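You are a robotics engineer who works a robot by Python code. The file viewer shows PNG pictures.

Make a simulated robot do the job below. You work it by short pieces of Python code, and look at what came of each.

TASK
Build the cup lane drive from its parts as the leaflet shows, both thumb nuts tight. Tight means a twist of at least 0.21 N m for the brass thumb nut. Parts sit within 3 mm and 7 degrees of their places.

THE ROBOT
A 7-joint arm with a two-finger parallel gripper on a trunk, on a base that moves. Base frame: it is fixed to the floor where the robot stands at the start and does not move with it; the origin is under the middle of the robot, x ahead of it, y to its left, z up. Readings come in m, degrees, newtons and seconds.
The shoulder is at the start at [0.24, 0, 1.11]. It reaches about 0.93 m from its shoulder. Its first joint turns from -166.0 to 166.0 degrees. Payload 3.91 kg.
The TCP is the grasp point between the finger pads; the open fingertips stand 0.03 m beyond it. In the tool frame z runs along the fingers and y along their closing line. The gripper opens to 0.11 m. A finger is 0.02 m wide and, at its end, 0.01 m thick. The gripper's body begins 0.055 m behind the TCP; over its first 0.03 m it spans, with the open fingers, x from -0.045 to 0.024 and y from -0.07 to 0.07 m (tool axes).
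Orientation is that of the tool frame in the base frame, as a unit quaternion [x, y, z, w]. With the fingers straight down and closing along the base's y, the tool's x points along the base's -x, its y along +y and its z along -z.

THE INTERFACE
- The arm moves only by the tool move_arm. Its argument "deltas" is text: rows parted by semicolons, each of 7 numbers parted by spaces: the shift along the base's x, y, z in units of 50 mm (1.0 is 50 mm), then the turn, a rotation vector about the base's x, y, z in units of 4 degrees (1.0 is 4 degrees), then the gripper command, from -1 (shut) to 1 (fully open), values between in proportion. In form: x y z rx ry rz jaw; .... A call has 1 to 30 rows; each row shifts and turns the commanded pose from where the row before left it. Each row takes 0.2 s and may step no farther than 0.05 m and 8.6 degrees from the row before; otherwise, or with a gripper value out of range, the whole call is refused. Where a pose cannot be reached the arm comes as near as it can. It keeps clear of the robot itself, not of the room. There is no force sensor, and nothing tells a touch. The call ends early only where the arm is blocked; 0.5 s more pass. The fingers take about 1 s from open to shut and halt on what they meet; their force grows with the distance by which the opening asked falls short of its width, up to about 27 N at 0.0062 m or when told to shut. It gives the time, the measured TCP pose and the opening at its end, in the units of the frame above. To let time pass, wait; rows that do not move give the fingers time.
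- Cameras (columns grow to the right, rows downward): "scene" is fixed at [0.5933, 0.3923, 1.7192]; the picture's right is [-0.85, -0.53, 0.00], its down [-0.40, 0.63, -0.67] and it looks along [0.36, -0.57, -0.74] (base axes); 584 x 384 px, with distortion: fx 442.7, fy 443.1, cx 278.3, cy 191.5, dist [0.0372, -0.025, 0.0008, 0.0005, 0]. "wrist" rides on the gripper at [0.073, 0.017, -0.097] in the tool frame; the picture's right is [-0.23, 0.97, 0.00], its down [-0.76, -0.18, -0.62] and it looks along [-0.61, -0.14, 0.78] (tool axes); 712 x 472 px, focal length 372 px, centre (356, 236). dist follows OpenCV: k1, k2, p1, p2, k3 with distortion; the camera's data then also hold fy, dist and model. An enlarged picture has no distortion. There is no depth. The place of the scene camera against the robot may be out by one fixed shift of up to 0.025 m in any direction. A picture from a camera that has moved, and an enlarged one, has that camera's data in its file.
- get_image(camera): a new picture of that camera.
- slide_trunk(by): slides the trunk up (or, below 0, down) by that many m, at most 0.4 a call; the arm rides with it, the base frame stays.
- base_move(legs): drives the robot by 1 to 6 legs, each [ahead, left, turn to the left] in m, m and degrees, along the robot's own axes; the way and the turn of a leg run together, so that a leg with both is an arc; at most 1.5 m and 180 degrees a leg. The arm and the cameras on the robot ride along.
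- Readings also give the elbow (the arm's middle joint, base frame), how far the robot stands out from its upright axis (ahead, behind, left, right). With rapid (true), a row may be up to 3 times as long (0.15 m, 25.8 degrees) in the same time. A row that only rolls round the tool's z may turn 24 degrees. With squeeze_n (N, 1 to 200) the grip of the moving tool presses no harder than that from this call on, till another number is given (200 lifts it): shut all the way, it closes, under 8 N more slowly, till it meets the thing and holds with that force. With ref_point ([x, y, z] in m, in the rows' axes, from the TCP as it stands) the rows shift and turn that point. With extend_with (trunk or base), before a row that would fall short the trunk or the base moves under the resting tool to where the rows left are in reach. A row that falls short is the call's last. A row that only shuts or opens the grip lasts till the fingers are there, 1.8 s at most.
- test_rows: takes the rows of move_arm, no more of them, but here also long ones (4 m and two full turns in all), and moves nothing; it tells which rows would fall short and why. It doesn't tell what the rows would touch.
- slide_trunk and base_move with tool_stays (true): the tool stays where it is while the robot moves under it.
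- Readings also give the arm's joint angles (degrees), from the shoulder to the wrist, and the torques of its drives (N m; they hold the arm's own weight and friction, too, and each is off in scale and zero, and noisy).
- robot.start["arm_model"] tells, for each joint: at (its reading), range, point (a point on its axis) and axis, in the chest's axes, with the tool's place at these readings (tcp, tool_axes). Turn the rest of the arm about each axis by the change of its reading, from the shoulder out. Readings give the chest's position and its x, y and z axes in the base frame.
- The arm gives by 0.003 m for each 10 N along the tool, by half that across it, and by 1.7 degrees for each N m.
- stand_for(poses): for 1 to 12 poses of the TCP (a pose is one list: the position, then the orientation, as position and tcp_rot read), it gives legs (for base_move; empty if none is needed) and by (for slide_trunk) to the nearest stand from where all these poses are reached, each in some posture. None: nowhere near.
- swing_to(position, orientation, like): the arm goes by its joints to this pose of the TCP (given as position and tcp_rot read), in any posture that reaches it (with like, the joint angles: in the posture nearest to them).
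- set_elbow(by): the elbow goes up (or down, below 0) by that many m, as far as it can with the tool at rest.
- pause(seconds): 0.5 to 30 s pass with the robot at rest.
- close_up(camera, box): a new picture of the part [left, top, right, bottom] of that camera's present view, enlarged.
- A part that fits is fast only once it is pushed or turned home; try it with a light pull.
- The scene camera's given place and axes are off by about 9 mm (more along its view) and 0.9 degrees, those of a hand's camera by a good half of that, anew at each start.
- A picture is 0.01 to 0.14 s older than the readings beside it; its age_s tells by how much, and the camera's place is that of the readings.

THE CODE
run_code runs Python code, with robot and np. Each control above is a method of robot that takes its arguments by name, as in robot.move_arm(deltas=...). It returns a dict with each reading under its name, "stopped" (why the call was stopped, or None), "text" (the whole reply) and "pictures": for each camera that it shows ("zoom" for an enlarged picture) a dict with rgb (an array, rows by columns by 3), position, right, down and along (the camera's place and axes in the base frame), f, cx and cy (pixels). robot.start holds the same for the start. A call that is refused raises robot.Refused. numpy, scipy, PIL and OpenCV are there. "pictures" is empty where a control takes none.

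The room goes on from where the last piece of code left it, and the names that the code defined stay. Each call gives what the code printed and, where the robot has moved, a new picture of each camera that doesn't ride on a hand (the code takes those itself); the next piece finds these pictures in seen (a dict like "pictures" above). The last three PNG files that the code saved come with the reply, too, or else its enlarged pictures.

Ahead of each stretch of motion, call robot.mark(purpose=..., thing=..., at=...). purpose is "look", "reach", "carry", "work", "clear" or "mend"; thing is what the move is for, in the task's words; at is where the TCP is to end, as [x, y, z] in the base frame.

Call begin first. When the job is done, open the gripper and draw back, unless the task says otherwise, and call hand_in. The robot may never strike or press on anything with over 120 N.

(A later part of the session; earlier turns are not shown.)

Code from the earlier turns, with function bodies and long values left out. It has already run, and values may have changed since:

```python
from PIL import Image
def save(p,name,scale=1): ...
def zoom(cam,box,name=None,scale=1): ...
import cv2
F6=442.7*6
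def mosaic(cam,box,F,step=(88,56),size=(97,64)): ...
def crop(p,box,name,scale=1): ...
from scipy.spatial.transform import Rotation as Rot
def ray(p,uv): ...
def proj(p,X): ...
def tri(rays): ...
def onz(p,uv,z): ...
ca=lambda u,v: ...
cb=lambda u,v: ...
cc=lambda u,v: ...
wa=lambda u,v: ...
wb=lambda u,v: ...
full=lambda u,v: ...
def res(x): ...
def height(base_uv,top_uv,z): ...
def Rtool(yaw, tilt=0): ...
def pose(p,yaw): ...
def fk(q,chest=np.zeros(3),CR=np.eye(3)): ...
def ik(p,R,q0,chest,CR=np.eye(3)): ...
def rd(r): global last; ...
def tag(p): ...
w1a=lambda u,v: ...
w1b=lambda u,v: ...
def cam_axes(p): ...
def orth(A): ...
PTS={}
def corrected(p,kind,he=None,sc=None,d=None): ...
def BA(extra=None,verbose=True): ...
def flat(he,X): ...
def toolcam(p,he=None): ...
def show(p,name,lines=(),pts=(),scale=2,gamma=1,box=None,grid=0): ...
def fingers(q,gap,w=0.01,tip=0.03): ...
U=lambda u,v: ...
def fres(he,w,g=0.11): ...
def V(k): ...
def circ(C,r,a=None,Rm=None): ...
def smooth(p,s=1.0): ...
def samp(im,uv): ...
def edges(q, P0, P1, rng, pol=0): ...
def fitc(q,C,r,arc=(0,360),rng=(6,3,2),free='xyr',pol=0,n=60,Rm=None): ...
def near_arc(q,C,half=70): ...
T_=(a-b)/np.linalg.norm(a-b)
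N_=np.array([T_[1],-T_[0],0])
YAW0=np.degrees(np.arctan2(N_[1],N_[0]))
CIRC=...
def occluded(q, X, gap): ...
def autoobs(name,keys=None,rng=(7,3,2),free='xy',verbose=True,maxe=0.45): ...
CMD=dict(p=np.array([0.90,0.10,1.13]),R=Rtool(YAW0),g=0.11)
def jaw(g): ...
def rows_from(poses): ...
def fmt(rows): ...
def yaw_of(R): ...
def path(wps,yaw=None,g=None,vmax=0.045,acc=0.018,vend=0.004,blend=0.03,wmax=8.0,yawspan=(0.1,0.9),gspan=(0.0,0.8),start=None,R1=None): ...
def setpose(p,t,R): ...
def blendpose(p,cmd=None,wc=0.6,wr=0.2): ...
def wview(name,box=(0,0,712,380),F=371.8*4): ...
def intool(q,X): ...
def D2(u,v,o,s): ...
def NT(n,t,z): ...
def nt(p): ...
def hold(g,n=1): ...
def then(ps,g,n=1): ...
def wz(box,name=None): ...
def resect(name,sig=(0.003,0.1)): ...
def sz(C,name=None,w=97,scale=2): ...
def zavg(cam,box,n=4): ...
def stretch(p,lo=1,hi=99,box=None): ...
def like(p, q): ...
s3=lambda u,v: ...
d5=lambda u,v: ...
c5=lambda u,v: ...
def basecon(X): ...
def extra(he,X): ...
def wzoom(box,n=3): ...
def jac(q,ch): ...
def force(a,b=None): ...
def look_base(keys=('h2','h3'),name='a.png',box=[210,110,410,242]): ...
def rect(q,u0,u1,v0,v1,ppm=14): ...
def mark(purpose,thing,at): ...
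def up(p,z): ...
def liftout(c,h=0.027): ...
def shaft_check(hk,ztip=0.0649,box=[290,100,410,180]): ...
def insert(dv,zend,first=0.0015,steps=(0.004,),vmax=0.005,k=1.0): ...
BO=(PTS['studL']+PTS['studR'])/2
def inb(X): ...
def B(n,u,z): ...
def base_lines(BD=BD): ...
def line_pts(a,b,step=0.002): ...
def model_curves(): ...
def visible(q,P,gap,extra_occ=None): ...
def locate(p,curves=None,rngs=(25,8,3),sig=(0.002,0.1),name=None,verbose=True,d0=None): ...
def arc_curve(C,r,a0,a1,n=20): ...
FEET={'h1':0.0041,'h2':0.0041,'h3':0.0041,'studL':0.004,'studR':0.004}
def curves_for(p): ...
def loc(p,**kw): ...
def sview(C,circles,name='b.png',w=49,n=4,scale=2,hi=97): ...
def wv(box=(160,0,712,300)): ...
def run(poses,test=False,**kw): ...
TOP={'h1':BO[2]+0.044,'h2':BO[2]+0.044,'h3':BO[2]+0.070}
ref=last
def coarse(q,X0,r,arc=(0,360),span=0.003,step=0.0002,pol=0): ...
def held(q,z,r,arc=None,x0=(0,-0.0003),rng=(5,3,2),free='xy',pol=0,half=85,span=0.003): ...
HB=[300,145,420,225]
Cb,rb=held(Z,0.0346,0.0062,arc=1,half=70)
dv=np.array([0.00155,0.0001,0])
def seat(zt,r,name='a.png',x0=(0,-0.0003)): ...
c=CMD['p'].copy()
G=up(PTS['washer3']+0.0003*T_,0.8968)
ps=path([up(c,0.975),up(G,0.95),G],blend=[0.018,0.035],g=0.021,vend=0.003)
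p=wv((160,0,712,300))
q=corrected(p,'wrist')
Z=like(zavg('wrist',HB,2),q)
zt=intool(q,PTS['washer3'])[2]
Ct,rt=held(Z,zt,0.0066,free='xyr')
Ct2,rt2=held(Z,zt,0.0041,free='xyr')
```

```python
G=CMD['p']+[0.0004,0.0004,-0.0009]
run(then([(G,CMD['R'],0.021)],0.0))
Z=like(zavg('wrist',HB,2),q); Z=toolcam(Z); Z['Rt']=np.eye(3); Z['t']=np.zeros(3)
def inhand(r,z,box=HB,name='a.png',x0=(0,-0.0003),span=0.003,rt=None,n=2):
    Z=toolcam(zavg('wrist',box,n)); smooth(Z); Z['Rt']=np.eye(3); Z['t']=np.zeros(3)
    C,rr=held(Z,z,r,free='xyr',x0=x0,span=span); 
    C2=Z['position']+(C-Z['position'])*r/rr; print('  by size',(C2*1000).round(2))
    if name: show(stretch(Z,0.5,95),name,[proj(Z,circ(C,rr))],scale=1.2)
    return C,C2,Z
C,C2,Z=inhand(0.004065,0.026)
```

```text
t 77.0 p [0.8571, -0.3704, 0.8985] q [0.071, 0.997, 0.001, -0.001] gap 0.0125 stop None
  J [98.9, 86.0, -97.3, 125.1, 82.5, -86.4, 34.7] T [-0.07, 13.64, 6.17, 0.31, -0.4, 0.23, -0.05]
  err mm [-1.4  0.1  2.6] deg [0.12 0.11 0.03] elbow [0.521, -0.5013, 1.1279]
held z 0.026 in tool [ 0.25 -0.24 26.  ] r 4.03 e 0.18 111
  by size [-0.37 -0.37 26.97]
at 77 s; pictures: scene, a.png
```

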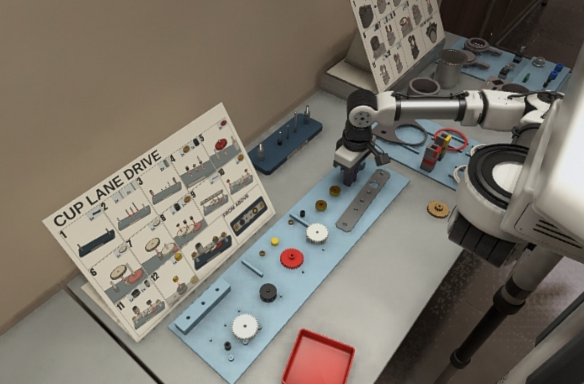

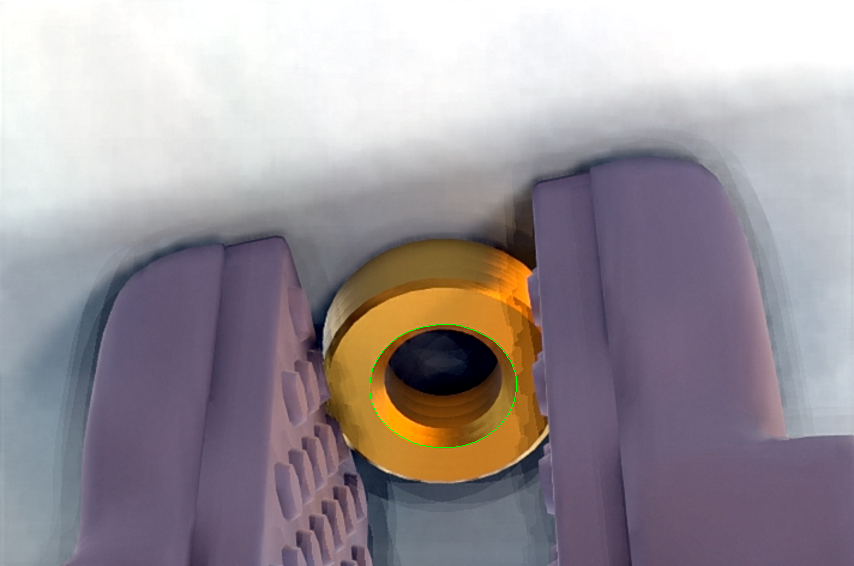

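```python
H=up(PTS['h3']+0.0007*T_,TOP['h3']+0.004+0.0316)
mark('carry','brass washer',up(H,0.91))
c=CMD['p'].copy()
ps=path([up(c,0.985),up(H,1.005),H],blend=[0.05,0.018],vend=0.003); run(ps); ref=last
def shaft_axis(q,k,z,r=0.003):
    # lateral place of a shaft's silhouette at height z, as seen from camera q: returns (side unit vector, offset)
    C=up(PTS[k],z); v=C-q['position']; v[2]=0; v/=np.linalg.norm(v); s=np.array([-v[1],v[0],0]); offs=[]
    for sg in(-1,1):
        P=np.array([C+sg*r*s+[0,0,dz] for dz in np.linspace(-0.003,0.003,12)]); e,nn,ok=edges(q,P,P+sg*s*0.001,0.0014*q['f']/np.linalg.norm(C-q['position']))
        u0=proj(q,P); k_=((proj(q,P+s*0.001)-u0)*nn).sum(1); offs.append(np.median((((e-u0)*nn).sum(1)/k_)[ok]) if ok.sum()>3 else np.nan)
    return s,np.mean(offs)*0.001,offs
def lean(q,k,z,ZS):
    s1,o1,a=shaft_axis(q,k,z); s2,o2,b=shaft_axis(ZS,k,z); print('  silhouettes wrist',np.round(a,2),'scene',np.round(b,2))
    d=np.linalg.solve(np.array([s1[:2],s2[:2]]),[o1,o2]); print('  shaft offset at',round(z-BO[2],3),(d*1000).round(2)); return np.r_[d,0]
def align(k,zt,zb,ro,rch=0.004065,zl=0.016,box=[300,125,420,205]):
    p=wv((0,0,712,300)); q=loc(p)
    C,C2,Zt=inhand(rch,zt,name=None); Cm=(C+C2)/2
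    X=q['t']+q['Rt']@(Cm+[0,0,zb-zt]); Z=like(zavg('wrist',box,2),q)
    ZS=sview(up(PTS[k],TOP[k]),[(up(PTS[k],TOP[k]-0.001),0.003),(up(PTS[k],TOP[k]-0.02),0.003),(X,ro)],scale=1.4)
    try: d=lean(Z,k,TOP[k]-zl,ZS)
    except Exception as ex: d=np.zeros(3); print(ex)
    dv=up(PTS[k],TOP[k])-X; print('to upright axis',(dv*1000).round(2))
    show(stretch(Z,0.5,95),'a.png',[proj(Z,circ(X-[0,0,zt-zb],rch)),proj(Z,circ(X+[0,0,0.0004],ro)),proj(Z,circ(up(PTS[k],TOP[k]-zl),0.003))],scale=1.4)
    return dv,d,q
dv,dl,q=align('h3',0.0269,0.0316,0.00675)
```

```text
t 79.4 p [1.0726, -0.4548, 0.9839] q [0.071, 0.997, 0.0, -0.001] gap 0.0125 stop None
  J [67.7, 91.5, -87.4, 74.2, 90.7, -93.0, 14.6] T [0.43, 21.45, 8.15, 0.58, -0.01, 0.15, -0.03]
  err mm [-0.2  0.1  0.6] deg [0.01 0.11 0.03] elbow [0.7127, -0.4605, 1.171]
locate: true-cmd mm [-0.54  0.57 -0.14] rot [-0.05  0.08 -0.02] n 246 inl 232 med 0.21
held z 0.0269 in tool [-0.3  -0.36 26.9 ] r 4.05 e 0.13 118
  by size [-0.51 -0.4  27.23]
  silhouettes wrist [-0.03 -0.06] scene [-0.05  0.09]
  shaft offset at 0.054 [ 0.06 -0.07]
to upright axis [ 0.13 -0.79 -3.7 ]
at 79 s; pictures: scene, b.png, a.png
```

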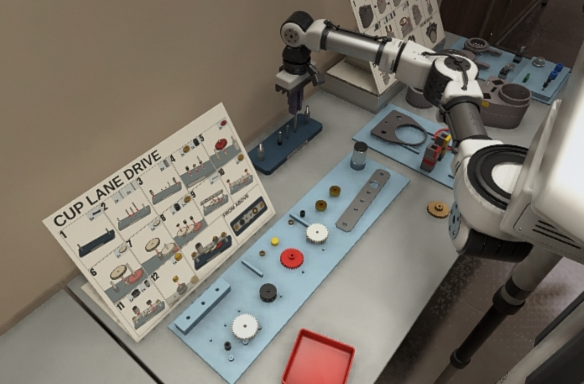

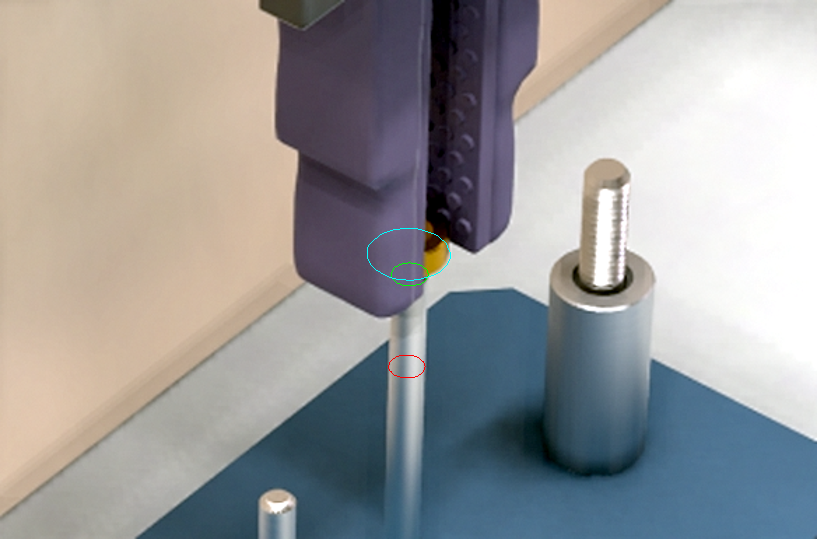

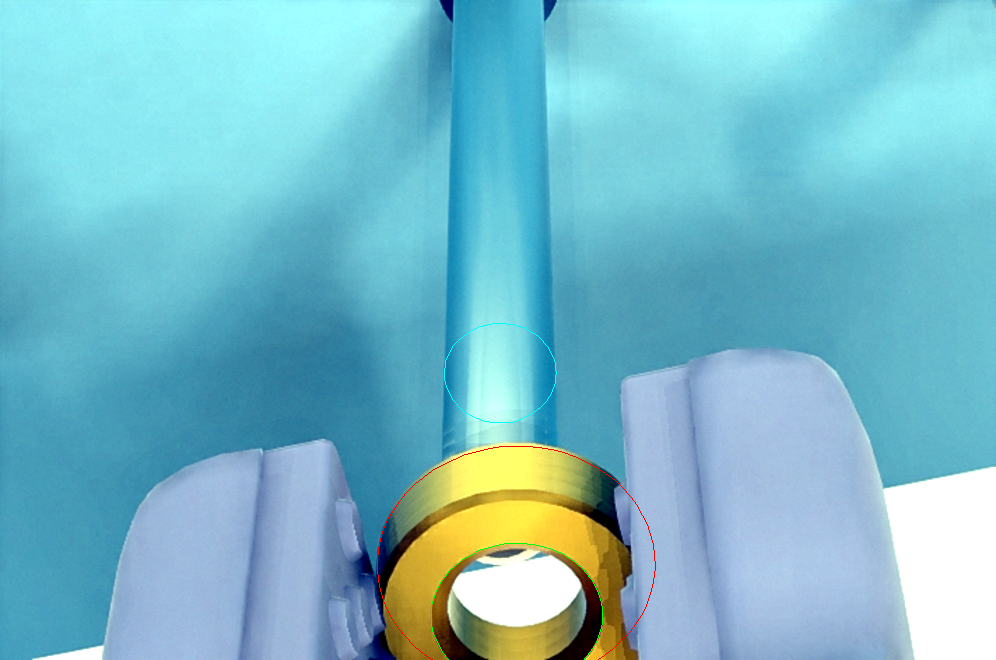

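```python
ps=insert(dv+dl,0.9096,vmax=0.016,k=0.75); run(ps); force(ref)
q=seat(0.027,0.004065)
```

```text
t 81.9 p [1.0719, -0.4552, 0.9098] q [0.071, 0.997, 0.0, -0.001] gap 0.0125 stop None
  J [67.7, 86.4, -92.1, 73.8, 87.0, -87.1, 14.3] T [-0.57, 20.46, 7.86, 0.36, 0.0, 0.09, -0.09]
  err mm [-1.1  0.4  0.2] deg [0.01 0.11 0.03] elbow [0.7109, -0.4609, 1.1372]
  force on hand (n,t,z) [-0.2 -0.6  1.5] dT [-1.   -0.99 -0.29 -0.22  0.01 -0.06 -0.06]
locate: true-cmd mm [-0.7   0.18  0.34] rot [-0.1   0.1  -0.01] n 179 inl 172 med 0.15
held z 0.027 in tool [-0.37 -0.36 27.  ] r 4.05 e 0.13 85
top in base frame [ -0.17 -46.13   5.19]
at 82 s; pictures: scene, a.png
```

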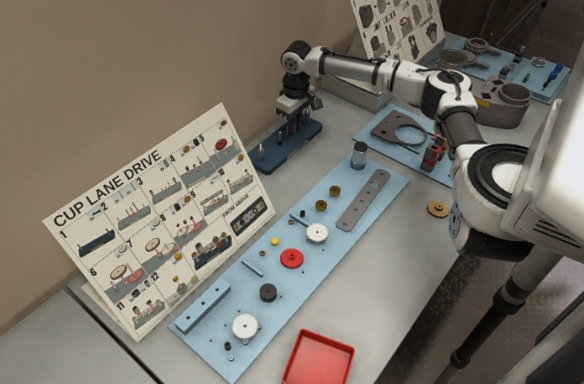

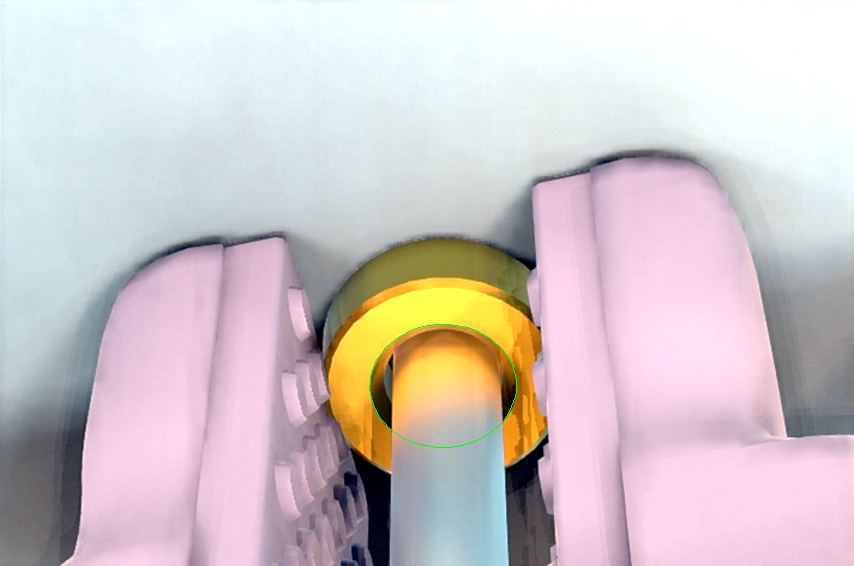

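```python
c=CMD['p'].copy()
mark('clear','brass washer',up(c,0.99))
run(hold(0.020))
G=up(PTS['washer1']+0.0005*T_+0.0003*N_,0.8968)
mark('reach','brass washer',G)
ps=path([up(c,1.008),NT(0.97,-0.12,0.985),up(G,0.95),G],blend=[0.022,0.09,0.035],g=0.021,vend=0.003); ps=then(ps,0.0); run(ps)
C,C2,Z=inhand(0.00405,0.027)
```

```text
t 82.6 p [1.0719, -0.4553, 0.9098] q [0.071, 0.997, 0.0, -0.001] gap 0.0203 stop None
  J [67.7, 86.4, -92.1, 73.9, 87.0, -87.1, 14.3] T [-0.14, 21.48, 7.94, 0.98, 0.03, 0.06, -0.03]
  err mm [-1.1  0.3  0.2] deg [0.01 0.11 0.03] elbow [0.7109, -0.4609, 1.1372]
t 86.8 p [0.9278, -0.0648, 0.8967] q [0.071, 0.997, 0.001, 0.0] gap 0.012 stop None
  J [51.3, 88.9, -97.2, 124.8, 85.0, -84.7, 81.9] T [0.31, 14.03, 6.75, 0.96, -0.04, -0.1, -0.03]
  err mm [-1.6  1.7 -0.1] deg [ 0.11 -0.01  0.03] elbow [0.7965, -0.3984, 1.1391]
held z 0.027 in tool [ 0.16 -0.36 27.  ] r 4.07 e 0.15 120
  by size [ 0.48 -0.29 26.5 ]
at 87 s; pictures: scene, a.png
```

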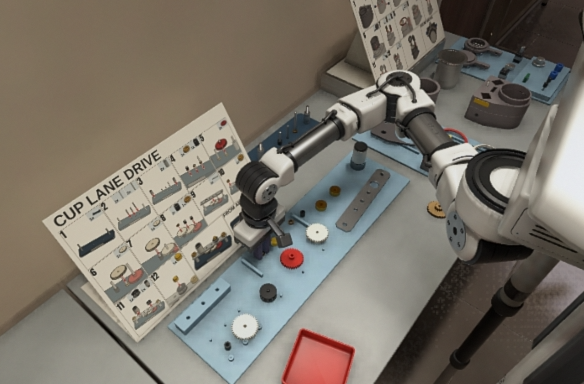

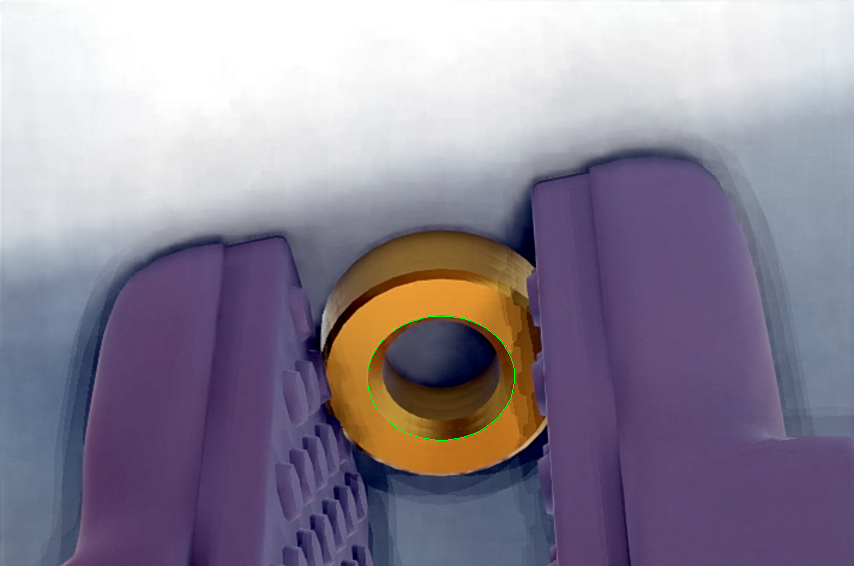

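```python
H=up(PTS['h2']+0.0003*T_+0.0007*N_,TOP['h2']+0.004+0.0316)
mark('carry','brass washer',up(H,0.91))
c=CMD['p'].copy()
ps=path([up(c,0.955),NT(0.975,-0.13,0.985),up(H,0.995),H],blend=[0.035,0.09,0.028],vend=0.003); run(ps); ref=last
dv,dl,q=align('h2',0.0268,0.0316,0.00675,rch=0.00405)
```

```text
t 90.1 p [1.0779, -0.4221, 0.958] q [0.071, 0.997, -0.001, -0.001] gap 0.012 stop None
  J [66.7, 90.2, -89.9, 78.0, 90.1, -90.3, 19.4] T [0.11, 20.86, 8.21, 0.67, -0.02, 0.18, 0.0]
  err mm [-0.2 -0.1  0.7] deg [-0.11  0.12  0.03] elbow [0.7171, -0.4559, 1.1595]
locate: true-cmd mm [-0.34  0.48  0.42] rot [-0.16  0.18  0.03] n 151 inl 101 med 0.42
held z 0.0268 in tool [ 0.26 -0.33 26.8 ] r 4.05 e 0.15 118
  by size [ 0.22 -0.34 26.86]
  silhouettes wrist [0.36 0.3 ] scene [0.11 0.1 ]
  shaft offset at 0.028 [-0.11  0.4 ]
to upright axis [-0.01 -0.29 -4.39]
at 90 s; pictures: scene, b.png, a.png
```

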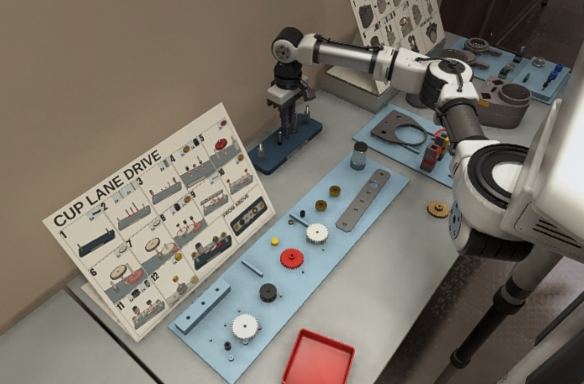

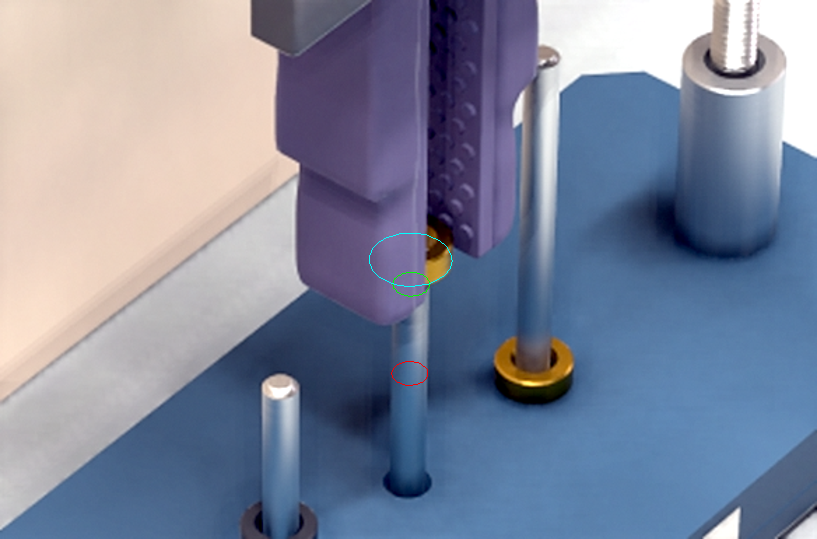

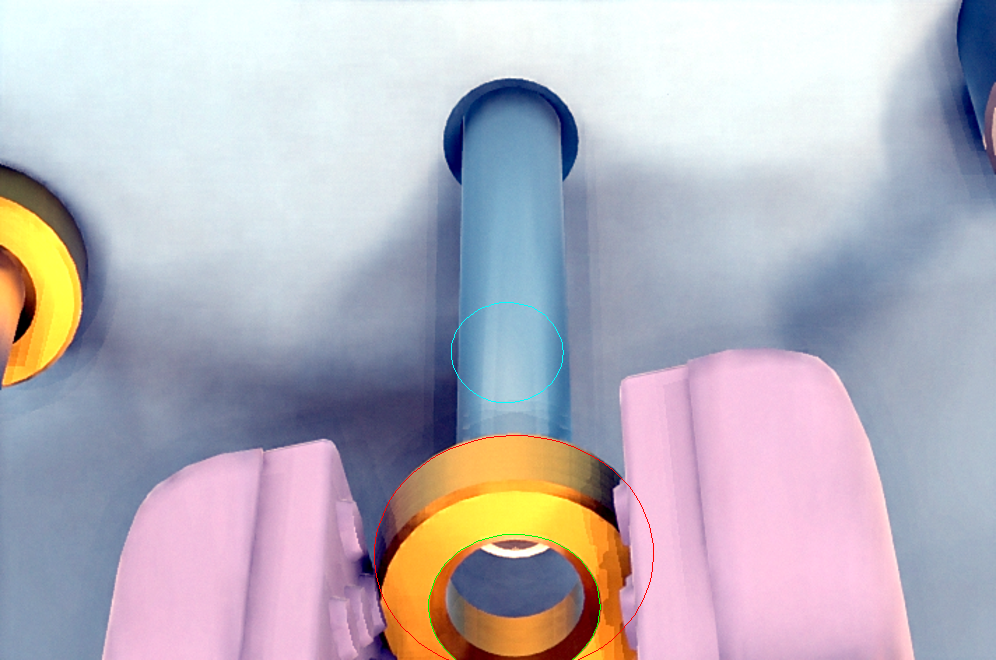

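```python
ps=insert(dv+dl,0.9096,vmax=0.014,k=0.75); run(ps); force(ref)
FEET.clear()
q=seat(0.0268,0.00405)
# red gear geometry from earlier views
def unwrap(q,C,r0,r1,n=1440,m=60):
    a=np.linspace(0,2*np.pi,n,endpoint=False); rs=np.linspace(r0,r1,m)
    P=np.asarray(C)+np.stack([rs[:,None]*np.cos(a),rs[:,None]*np.sin(a),0*rs[:,None]*a],-1)
    return samp(q['rgb'].astype(np.float32),proj(q,P))
def topview(q,C,half=0.035,ppm=12):
    g=np.arange(-half,half,0.001/ppm); P=np.asarray(C)+np.stack([np.repeat(-g[:,None],len(g),1),np.repeat(-g[None],len(g),0),np.zeros((len(g),len(g)))],-1)
    uv=proj(q,P).astype(np.float32); return cv2.remap(q['rgb'],uv[...,0],uv[...,1],cv2.INTER_CUBIC)
def teeth(q,C,r0=0.0255,r1=0.0272,N=None):
    Uw=unwrap(q,C,r0,r1,m=8).mean(0); F=np.fft.rfft(Uw-Uw.mean(0),axis=0); A=np.linalg.norm(np.abs(F),axis=1); k=N or 30+A[30:60].argmax(); return k,F[k]
q1=V('W1'); q2=V('W2')
for k,z in(('red',0.8742),('whiteB',PTS['whiteB'][2]),('whiteA',PTS['whiteA'][2])):
    print(k,PTS[k],[teeth(qq,up(PTS[k],z))[0] for qq in (q1,V('S'))])
Image.fromarray(np.hstack([topview(q1,up(PTS['red'],0.8742)),topview(q1,PTS['whiteB'])])).save('b.png')
```

```text
t 92.1 p [1.0769, -0.4224, 0.9102] q [0.071, 0.997, 0.0, 0.0] gap 0.012 stop None
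  J [66.6, 87.8, -93.1, 77.7, 88.4, -86.5, 19.2] T [-0.09, 20.64, 8.25, 0.01, 0.02, -0.01, -0.03]
  err mm [-1.1 -0.5  0.6] deg [0.   0.   0.03] elbow [0.7193, -0.4539, 1.1362]
  force on hand (n,t,z) [0.5 0.1 0.1] dT [-0.2  -0.22  0.04 -0.66  0.04 -0.19 -0.03]
locate: true-cmd mm [-0.02 -1.33 -0.95] rot [-0.1   0.05  0.02] n 137 inl 137 med 0.18
held z 0.0268 in tool [ 0.25 -0.32 26.8 ] r 4.05 e 0.2 87
top in base frame [  0.5  -13.47   4.1 ]
red [ 0.8652 -0.0893  0.8821] [np.int64(40), np.int64(40)]
whiteB [ 0.8482 -0.1741  0.8827] [np.int64(40), np.int64(40)]
whiteA [0.8596 0.0997 0.8827] [np.int64(40), np.int64(40)]
at 92 s; pictures: scene, a.png, b.png
```

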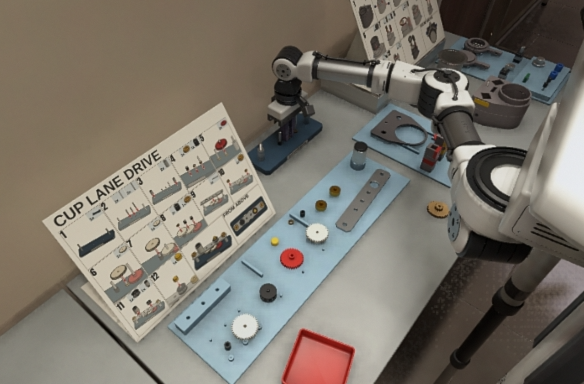

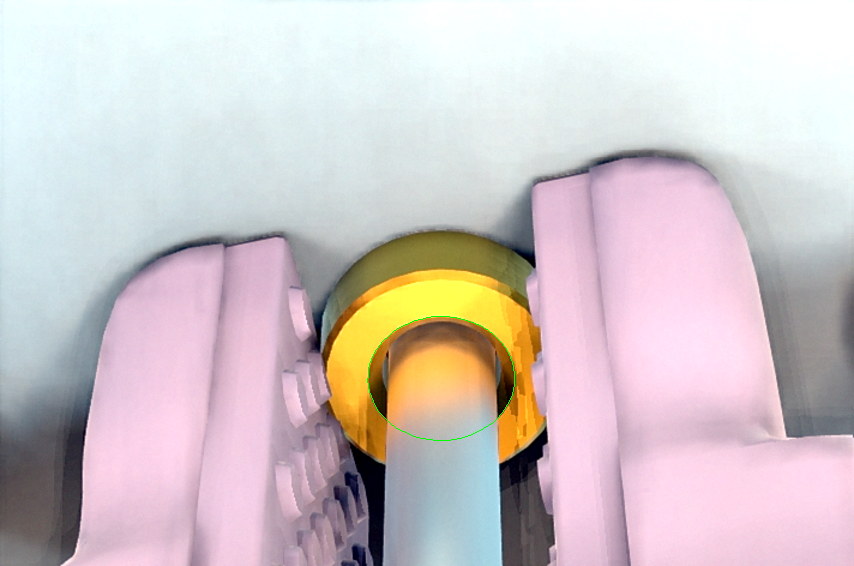

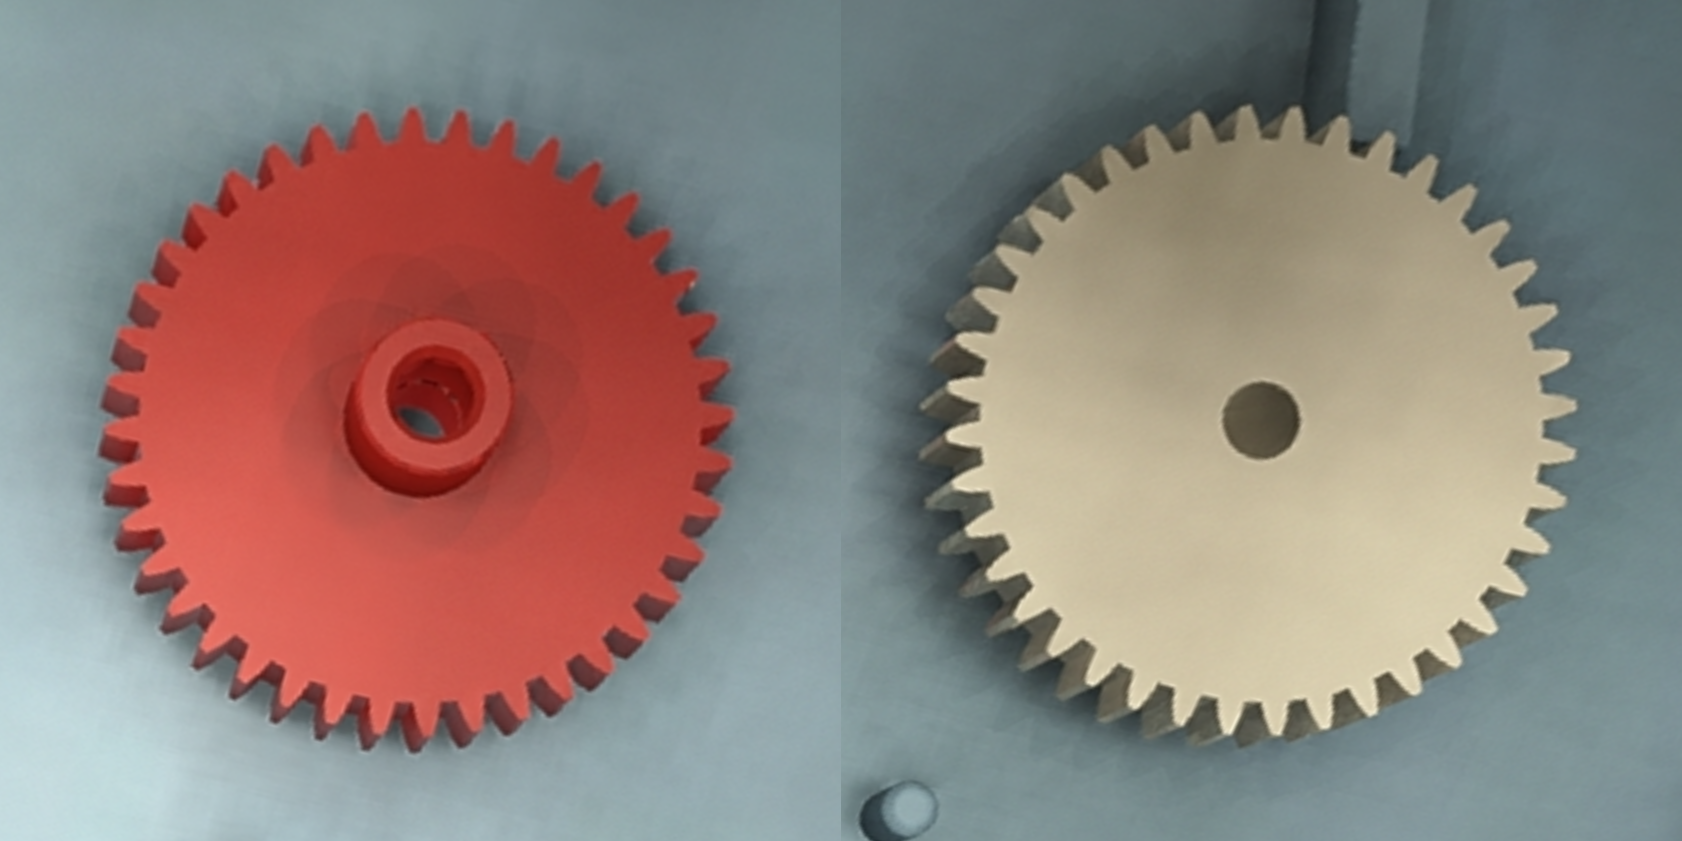

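```python
FEET.update(studL=0.009,studR=0.009)
c=CMD['p'].copy()
mark('clear','brass washer',up(c,0.97))
run(hold(0.020))
G=up(PTS['red']+0.0003*T_+0.0005*N_,0.9062)
mark('reach','red gear',G)
ps=path([up(c,0.992),NT(0.97,-0.12,0.985),up(G,0.955),G],blend=[0.022,0.09,0.035],g=0.021,vend=0.003); ps=then(ps,0.0); run(ps)
C,C2,Z=inhand(0.00405,0.0245,box=[280,120,440,226])
```

```text
t 92.9 p [1.0769, -0.4224, 0.9101] q [0.071, 0.997, 0.0, -0.001] gap 0.0204 stop None
  J [66.6, 87.8, -93.1, 77.6, 88.4, -86.6, 19.2] T [-0.21, 21.22, 8.3, 0.56, 0.05, 0.05, -0.01]
  err mm [-1.1 -0.5  0.5] deg [0.01 0.11 0.03] elbow [0.7193, -0.4539, 1.1362]
t 97.0 p [0.8642, -0.0886, 0.9058] q [0.071, 0.997, 0.0, -0.001] gap 0.0119 stop None
  J [59.2, 88.6, -98.8, 137.1, 82.7, -85.2, 86.3] T [-0.17, 13.38, 7.09, 1.33, 0.06, 0.07, -0.05]
  err mm [-1.6  0.4 -0.4] deg [0.01 0.11 0.03] elbow [0.7572, -0.4344, 1.1468]
held z 0.0245 in tool [-1.54 -0.51 24.5 ] r 4.1 e 0.15 110
  by size [-0.64 -0.32 23.13]
at 97 s; pictures: scene, a.png
```

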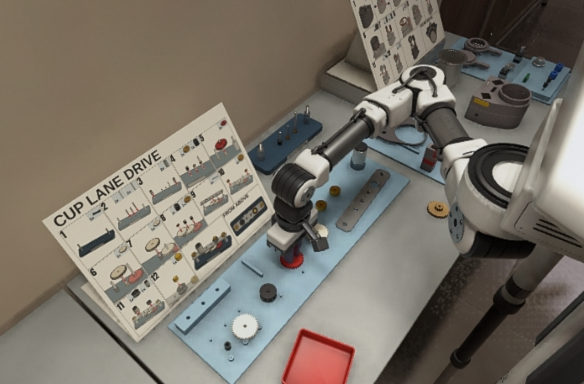

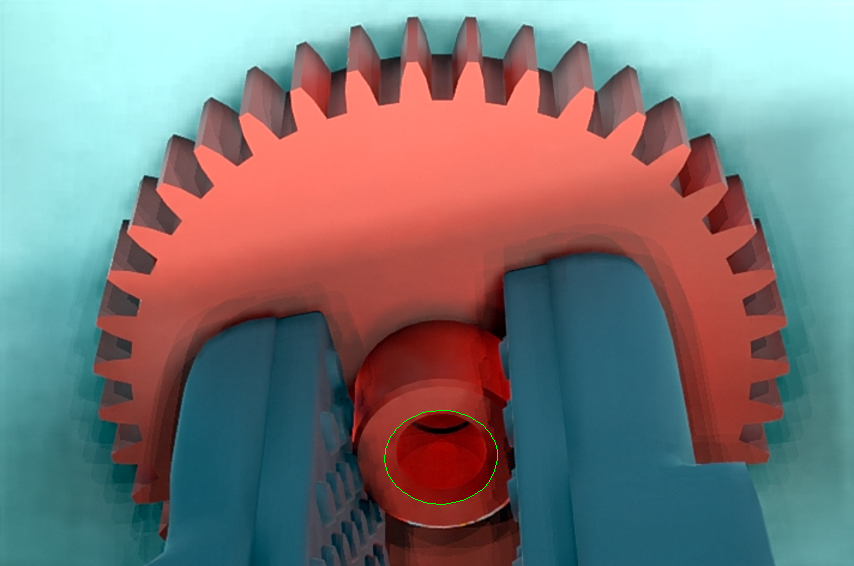

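```python
H=up(PTS['h3']+0.0003*T_-0.0005*N_,TOP['h3']+0.004+0.040)
mark('carry','red gear',up(H,0.923))
c=CMD['p'].copy()
ps=path([up(c,0.965),NT(0.97,-0.14,1.0),up(H,1.016),H],blend=[0.035,0.09,0.02],vend=0.003); run(ps); ref=last
dv,dl,q=align('h3',0.0235,0.040,0.02625,rch=0.00407,zl=0.035,box=[280,100,440,206])
show(q,'c.png',[proj(q,P) for P,_ in curves_for(q)],scale=0.6)
```

```text
t 100.2 p [1.072, -0.4561, 0.9918] q [0.071, 0.997, 0.0, -0.001] gap 0.0119 stop None
  J [67.9, 92.2, -87.3, 74.3, 91.3, -93.3, 14.5] T [0.19, 21.35, 8.37, 0.55, -0.01, 0.15, -0.05]
  err mm [-0.3 -0.8  0.1] deg [0.01 0.11 0.03] elbow [0.709, -0.4607, 1.1728]
locate: true-cmd mm [-1.    0.03 -0.4 ] rot [-0.1   0.11  0.01] n 183 inl 159 med 0.27
held z 0.0235 in tool [-0.95 -0.37 23.5 ] r 4.07 e 0.16 117
  by size [-1.01 -0.38 23.59]
  silhouettes wrist [nan nan] scene [-0.08  0.11]
  shaft offset at 0.035 [nan nan]
to upright axis [ 0.62  0.18 -3.55]
at 100 s; pictures: scene, b.png, a.png, c.png
```

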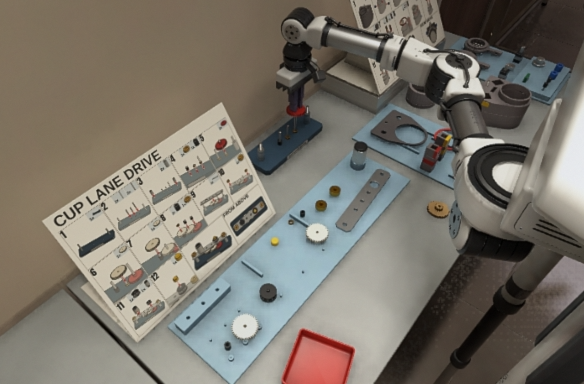

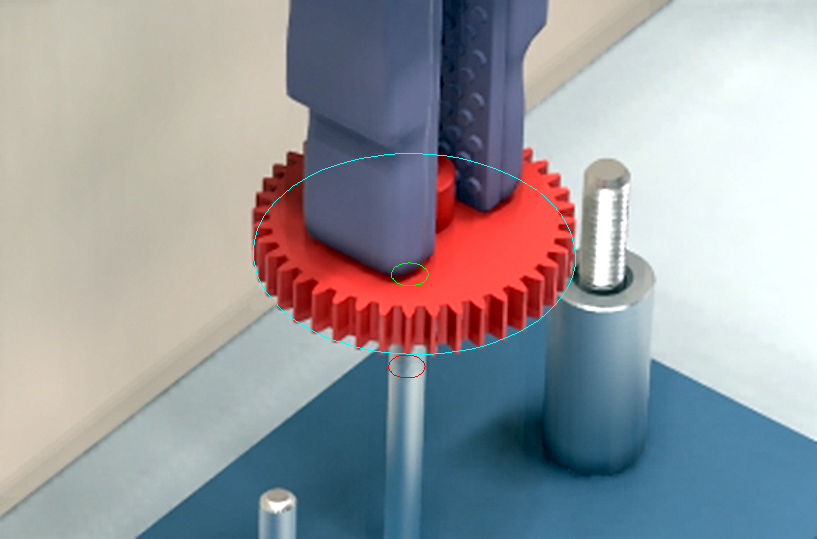

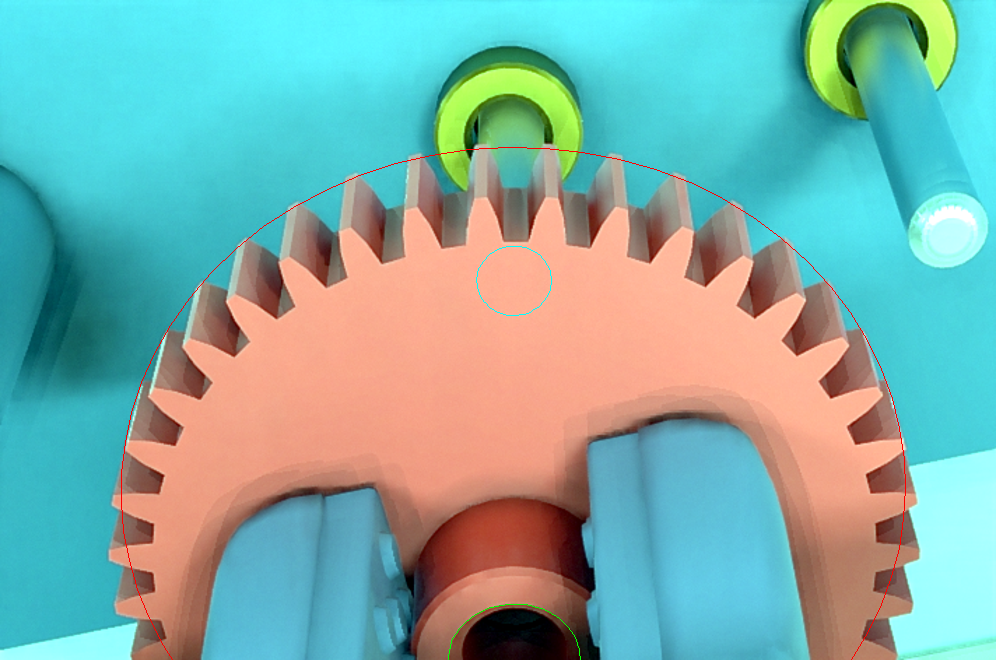

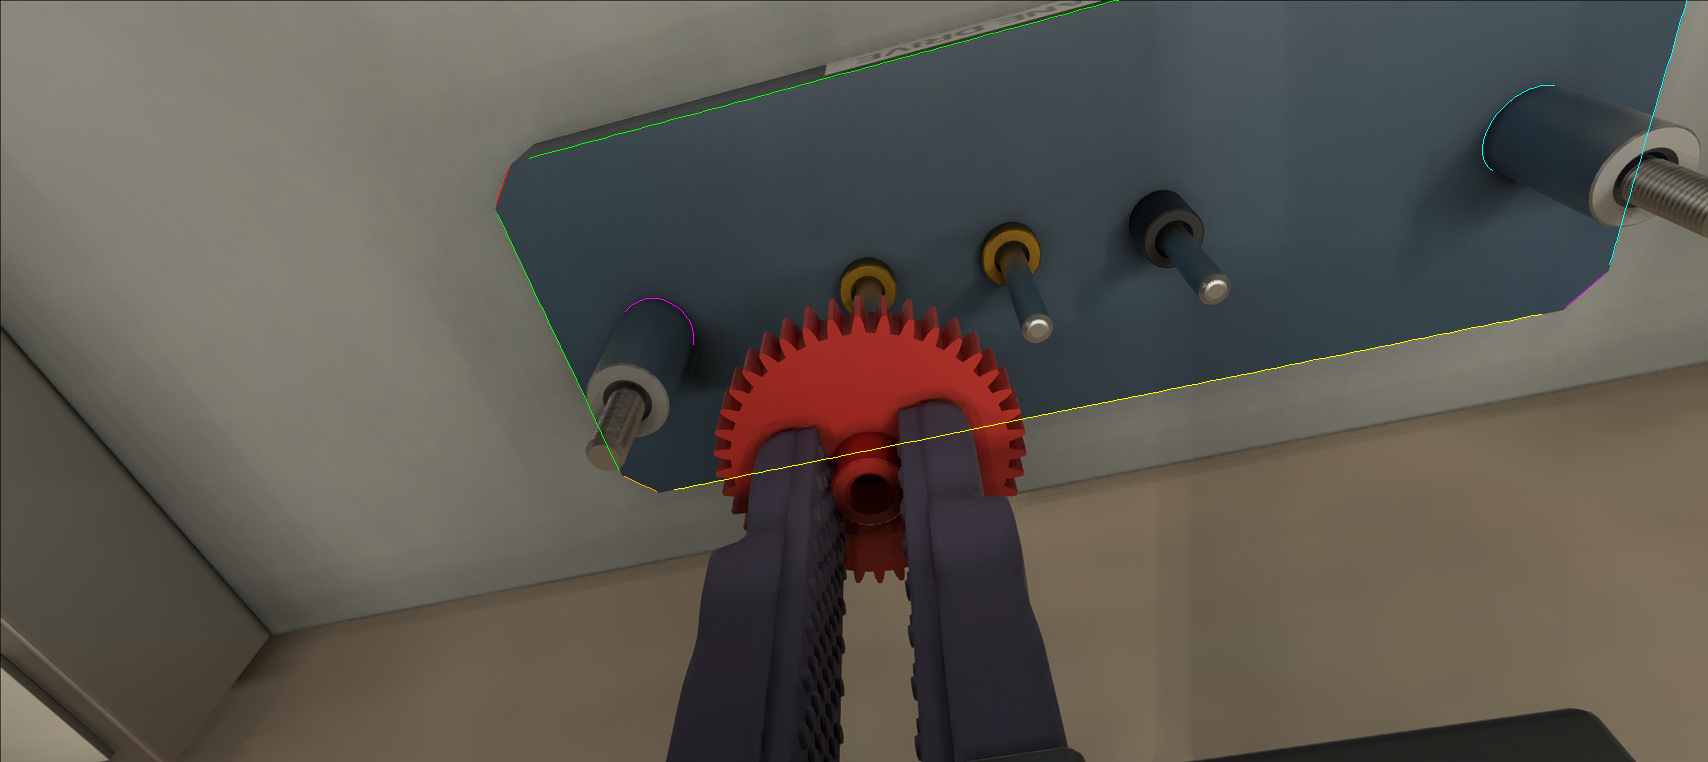

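```python
ps=insert(dv,0.9225,vmax=0.016,k=0.85); print([round(p[0][2],4) for p in ps])
run(ps[:3]+[(up(ps[0][0],0.9815),CMD['R'],0.0)]); F=force(ref)
if F[2]<3.5:
    run([(up(ps[0][0],z),CMD['R'],0.0) for z in (0.974,0.960,0.944,0.932,0.9255,0.9225)]); force(ref)
    q=seat(0.0235,0.00407)
```

```text
[np.float64(0.9902), np.float64(0.9877), np.float64(0.9837), np.float64(0.9773), np.float64(0.9671), np.float64(0.9511), np.float64(0.9354), np.float64(0.9283), np.float64(0.9251), np.float64(0.9225)]
t 101.5 p [1.0732, -0.4556, 0.9813] q [0.071, 0.997, 0.0, -0.001] gap 0.0119 stop None
  J [67.8, 91.3, -87.7, 74.4, 90.5, -92.7, 14.6] T [0.0, 21.68, 8.16, 0.61, 0.04, 0.09, -0.04]
  err mm [ 0.4 -0.5 -0.2] deg [0.01 0.11 0.03] elbow [0.7108, -0.4588, 1.1707]
  force on hand (n,t,z) [ 0.3 -0.2 -0.3] dT [-0.19  0.33 -0.21  0.06  0.05 -0.06  0.01]
t 103.0 p [1.0721, -0.4561, 0.9224] q [0.071, 0.997, 0.0, -0.001] gap 0.0119 stop None
  J [67.9, 87.9, -91.4, 74.3, 88.3, -88.2, 14.5] T [-0.72, 21.04, 8.31, 0.42, 0.05, 0.02, -0.07]
  err mm [-0.7 -1.  -0.1] deg [0.01 0.11 0.03] elbow [0.7084, -0.4586, 1.1403]
  force on hand (n,t,z) [ 0.3 -0.7  0.3] dT [-0.91 -0.31 -0.06 -0.13  0.06 -0.13 -0.02]
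locate: true-cmd mm [-0.2  -1.68 -0.58] rot [-0.07  0.12  0.02] n 151 inl 141 med 0.17
held z 0.0235 in tool [-0.95 -0.37 23.5 ] r 4.07 e 0.13 85
top in base frame [  0.92 -47.45  20.68]
at 103 s; pictures: scene, a.png
```

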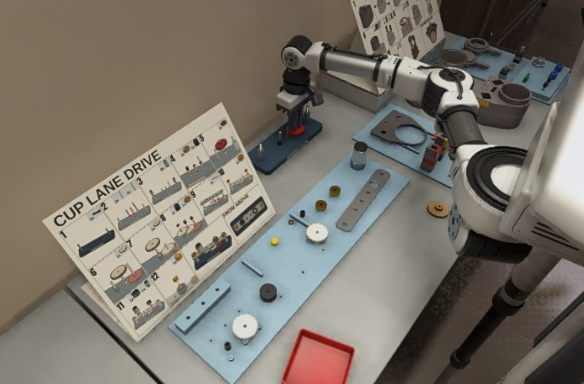

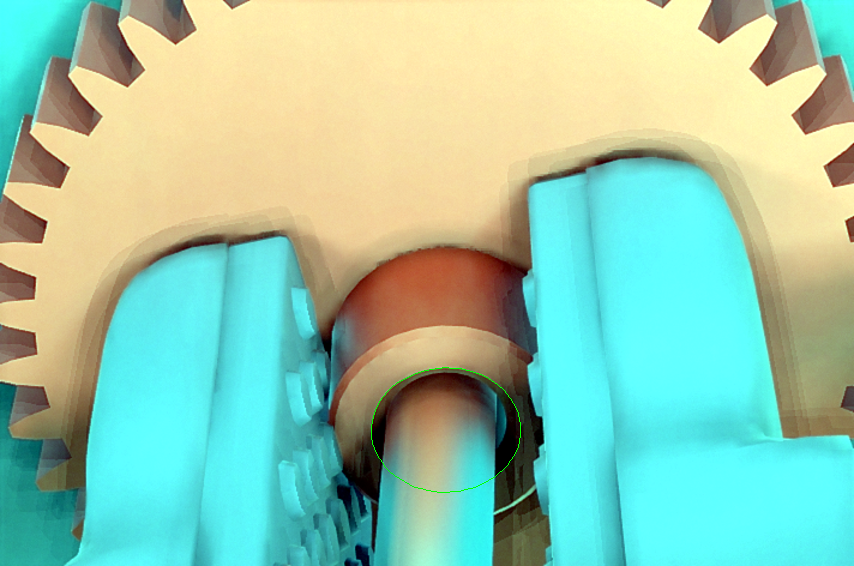

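```python
def base_in_scene(name=None):
    ZS=corrected(mosaic('scene',[240,100,335,180],F6,step=(48,32),size=(60,40)),'scene'); smooth(ZS); out=[]
    q0=V('S')
    for i in (0,1,2,4,5,6,7):
        P,P1=model_curves()[i]; res=[]
        for qq in (q0,ZS):
            e,nn,ok=edges(qq,P,P1,5); u0=proj(qq,P); k_=((proj(qq,P1)-u0)*nn).sum(1); res.append(np.where(ok,((e-u0)*nn).sum(1)/k_,np.nan))
        dd=res[1]-res[0]; h=len(dd)//2; out.append((i,np.nanmedian(dd[:h]).round(2),np.nanmedian(dd[h:]).round(2)))
    print('base edge shifts mm',[tuple(map(float,o)) for o in out])
    if name: show(ZS,name,[proj(ZS,P) for P,_ in model_curves()],scale=2,gamma=0.75)
    return ZS
import warnings; warnings.filterwarnings('ignore')
ZS=base_in_scene('b.png')
show(q,'a.png',[proj(q,P) for P,_ in curves_for(q)]+[proj(q,circ(up(PTS[k],TOP[k]),0.002)) for k in TOP]+[proj(q,circ(PTS['studR'],0.003))],scale=0.65)
```

```text
base edge shifts mm [(0.0, 0.06, 0.03), (1.0, 0.05, -0.1), (2.0, -0.08, -0.1), (4.0, -0.08, -0.19), (5.0, 0.72, -2.99), (6.0, 0.27, 0.13), (7.0, 0.08, 0.04)]
at 103 s; pictures: b.png, a.png
```

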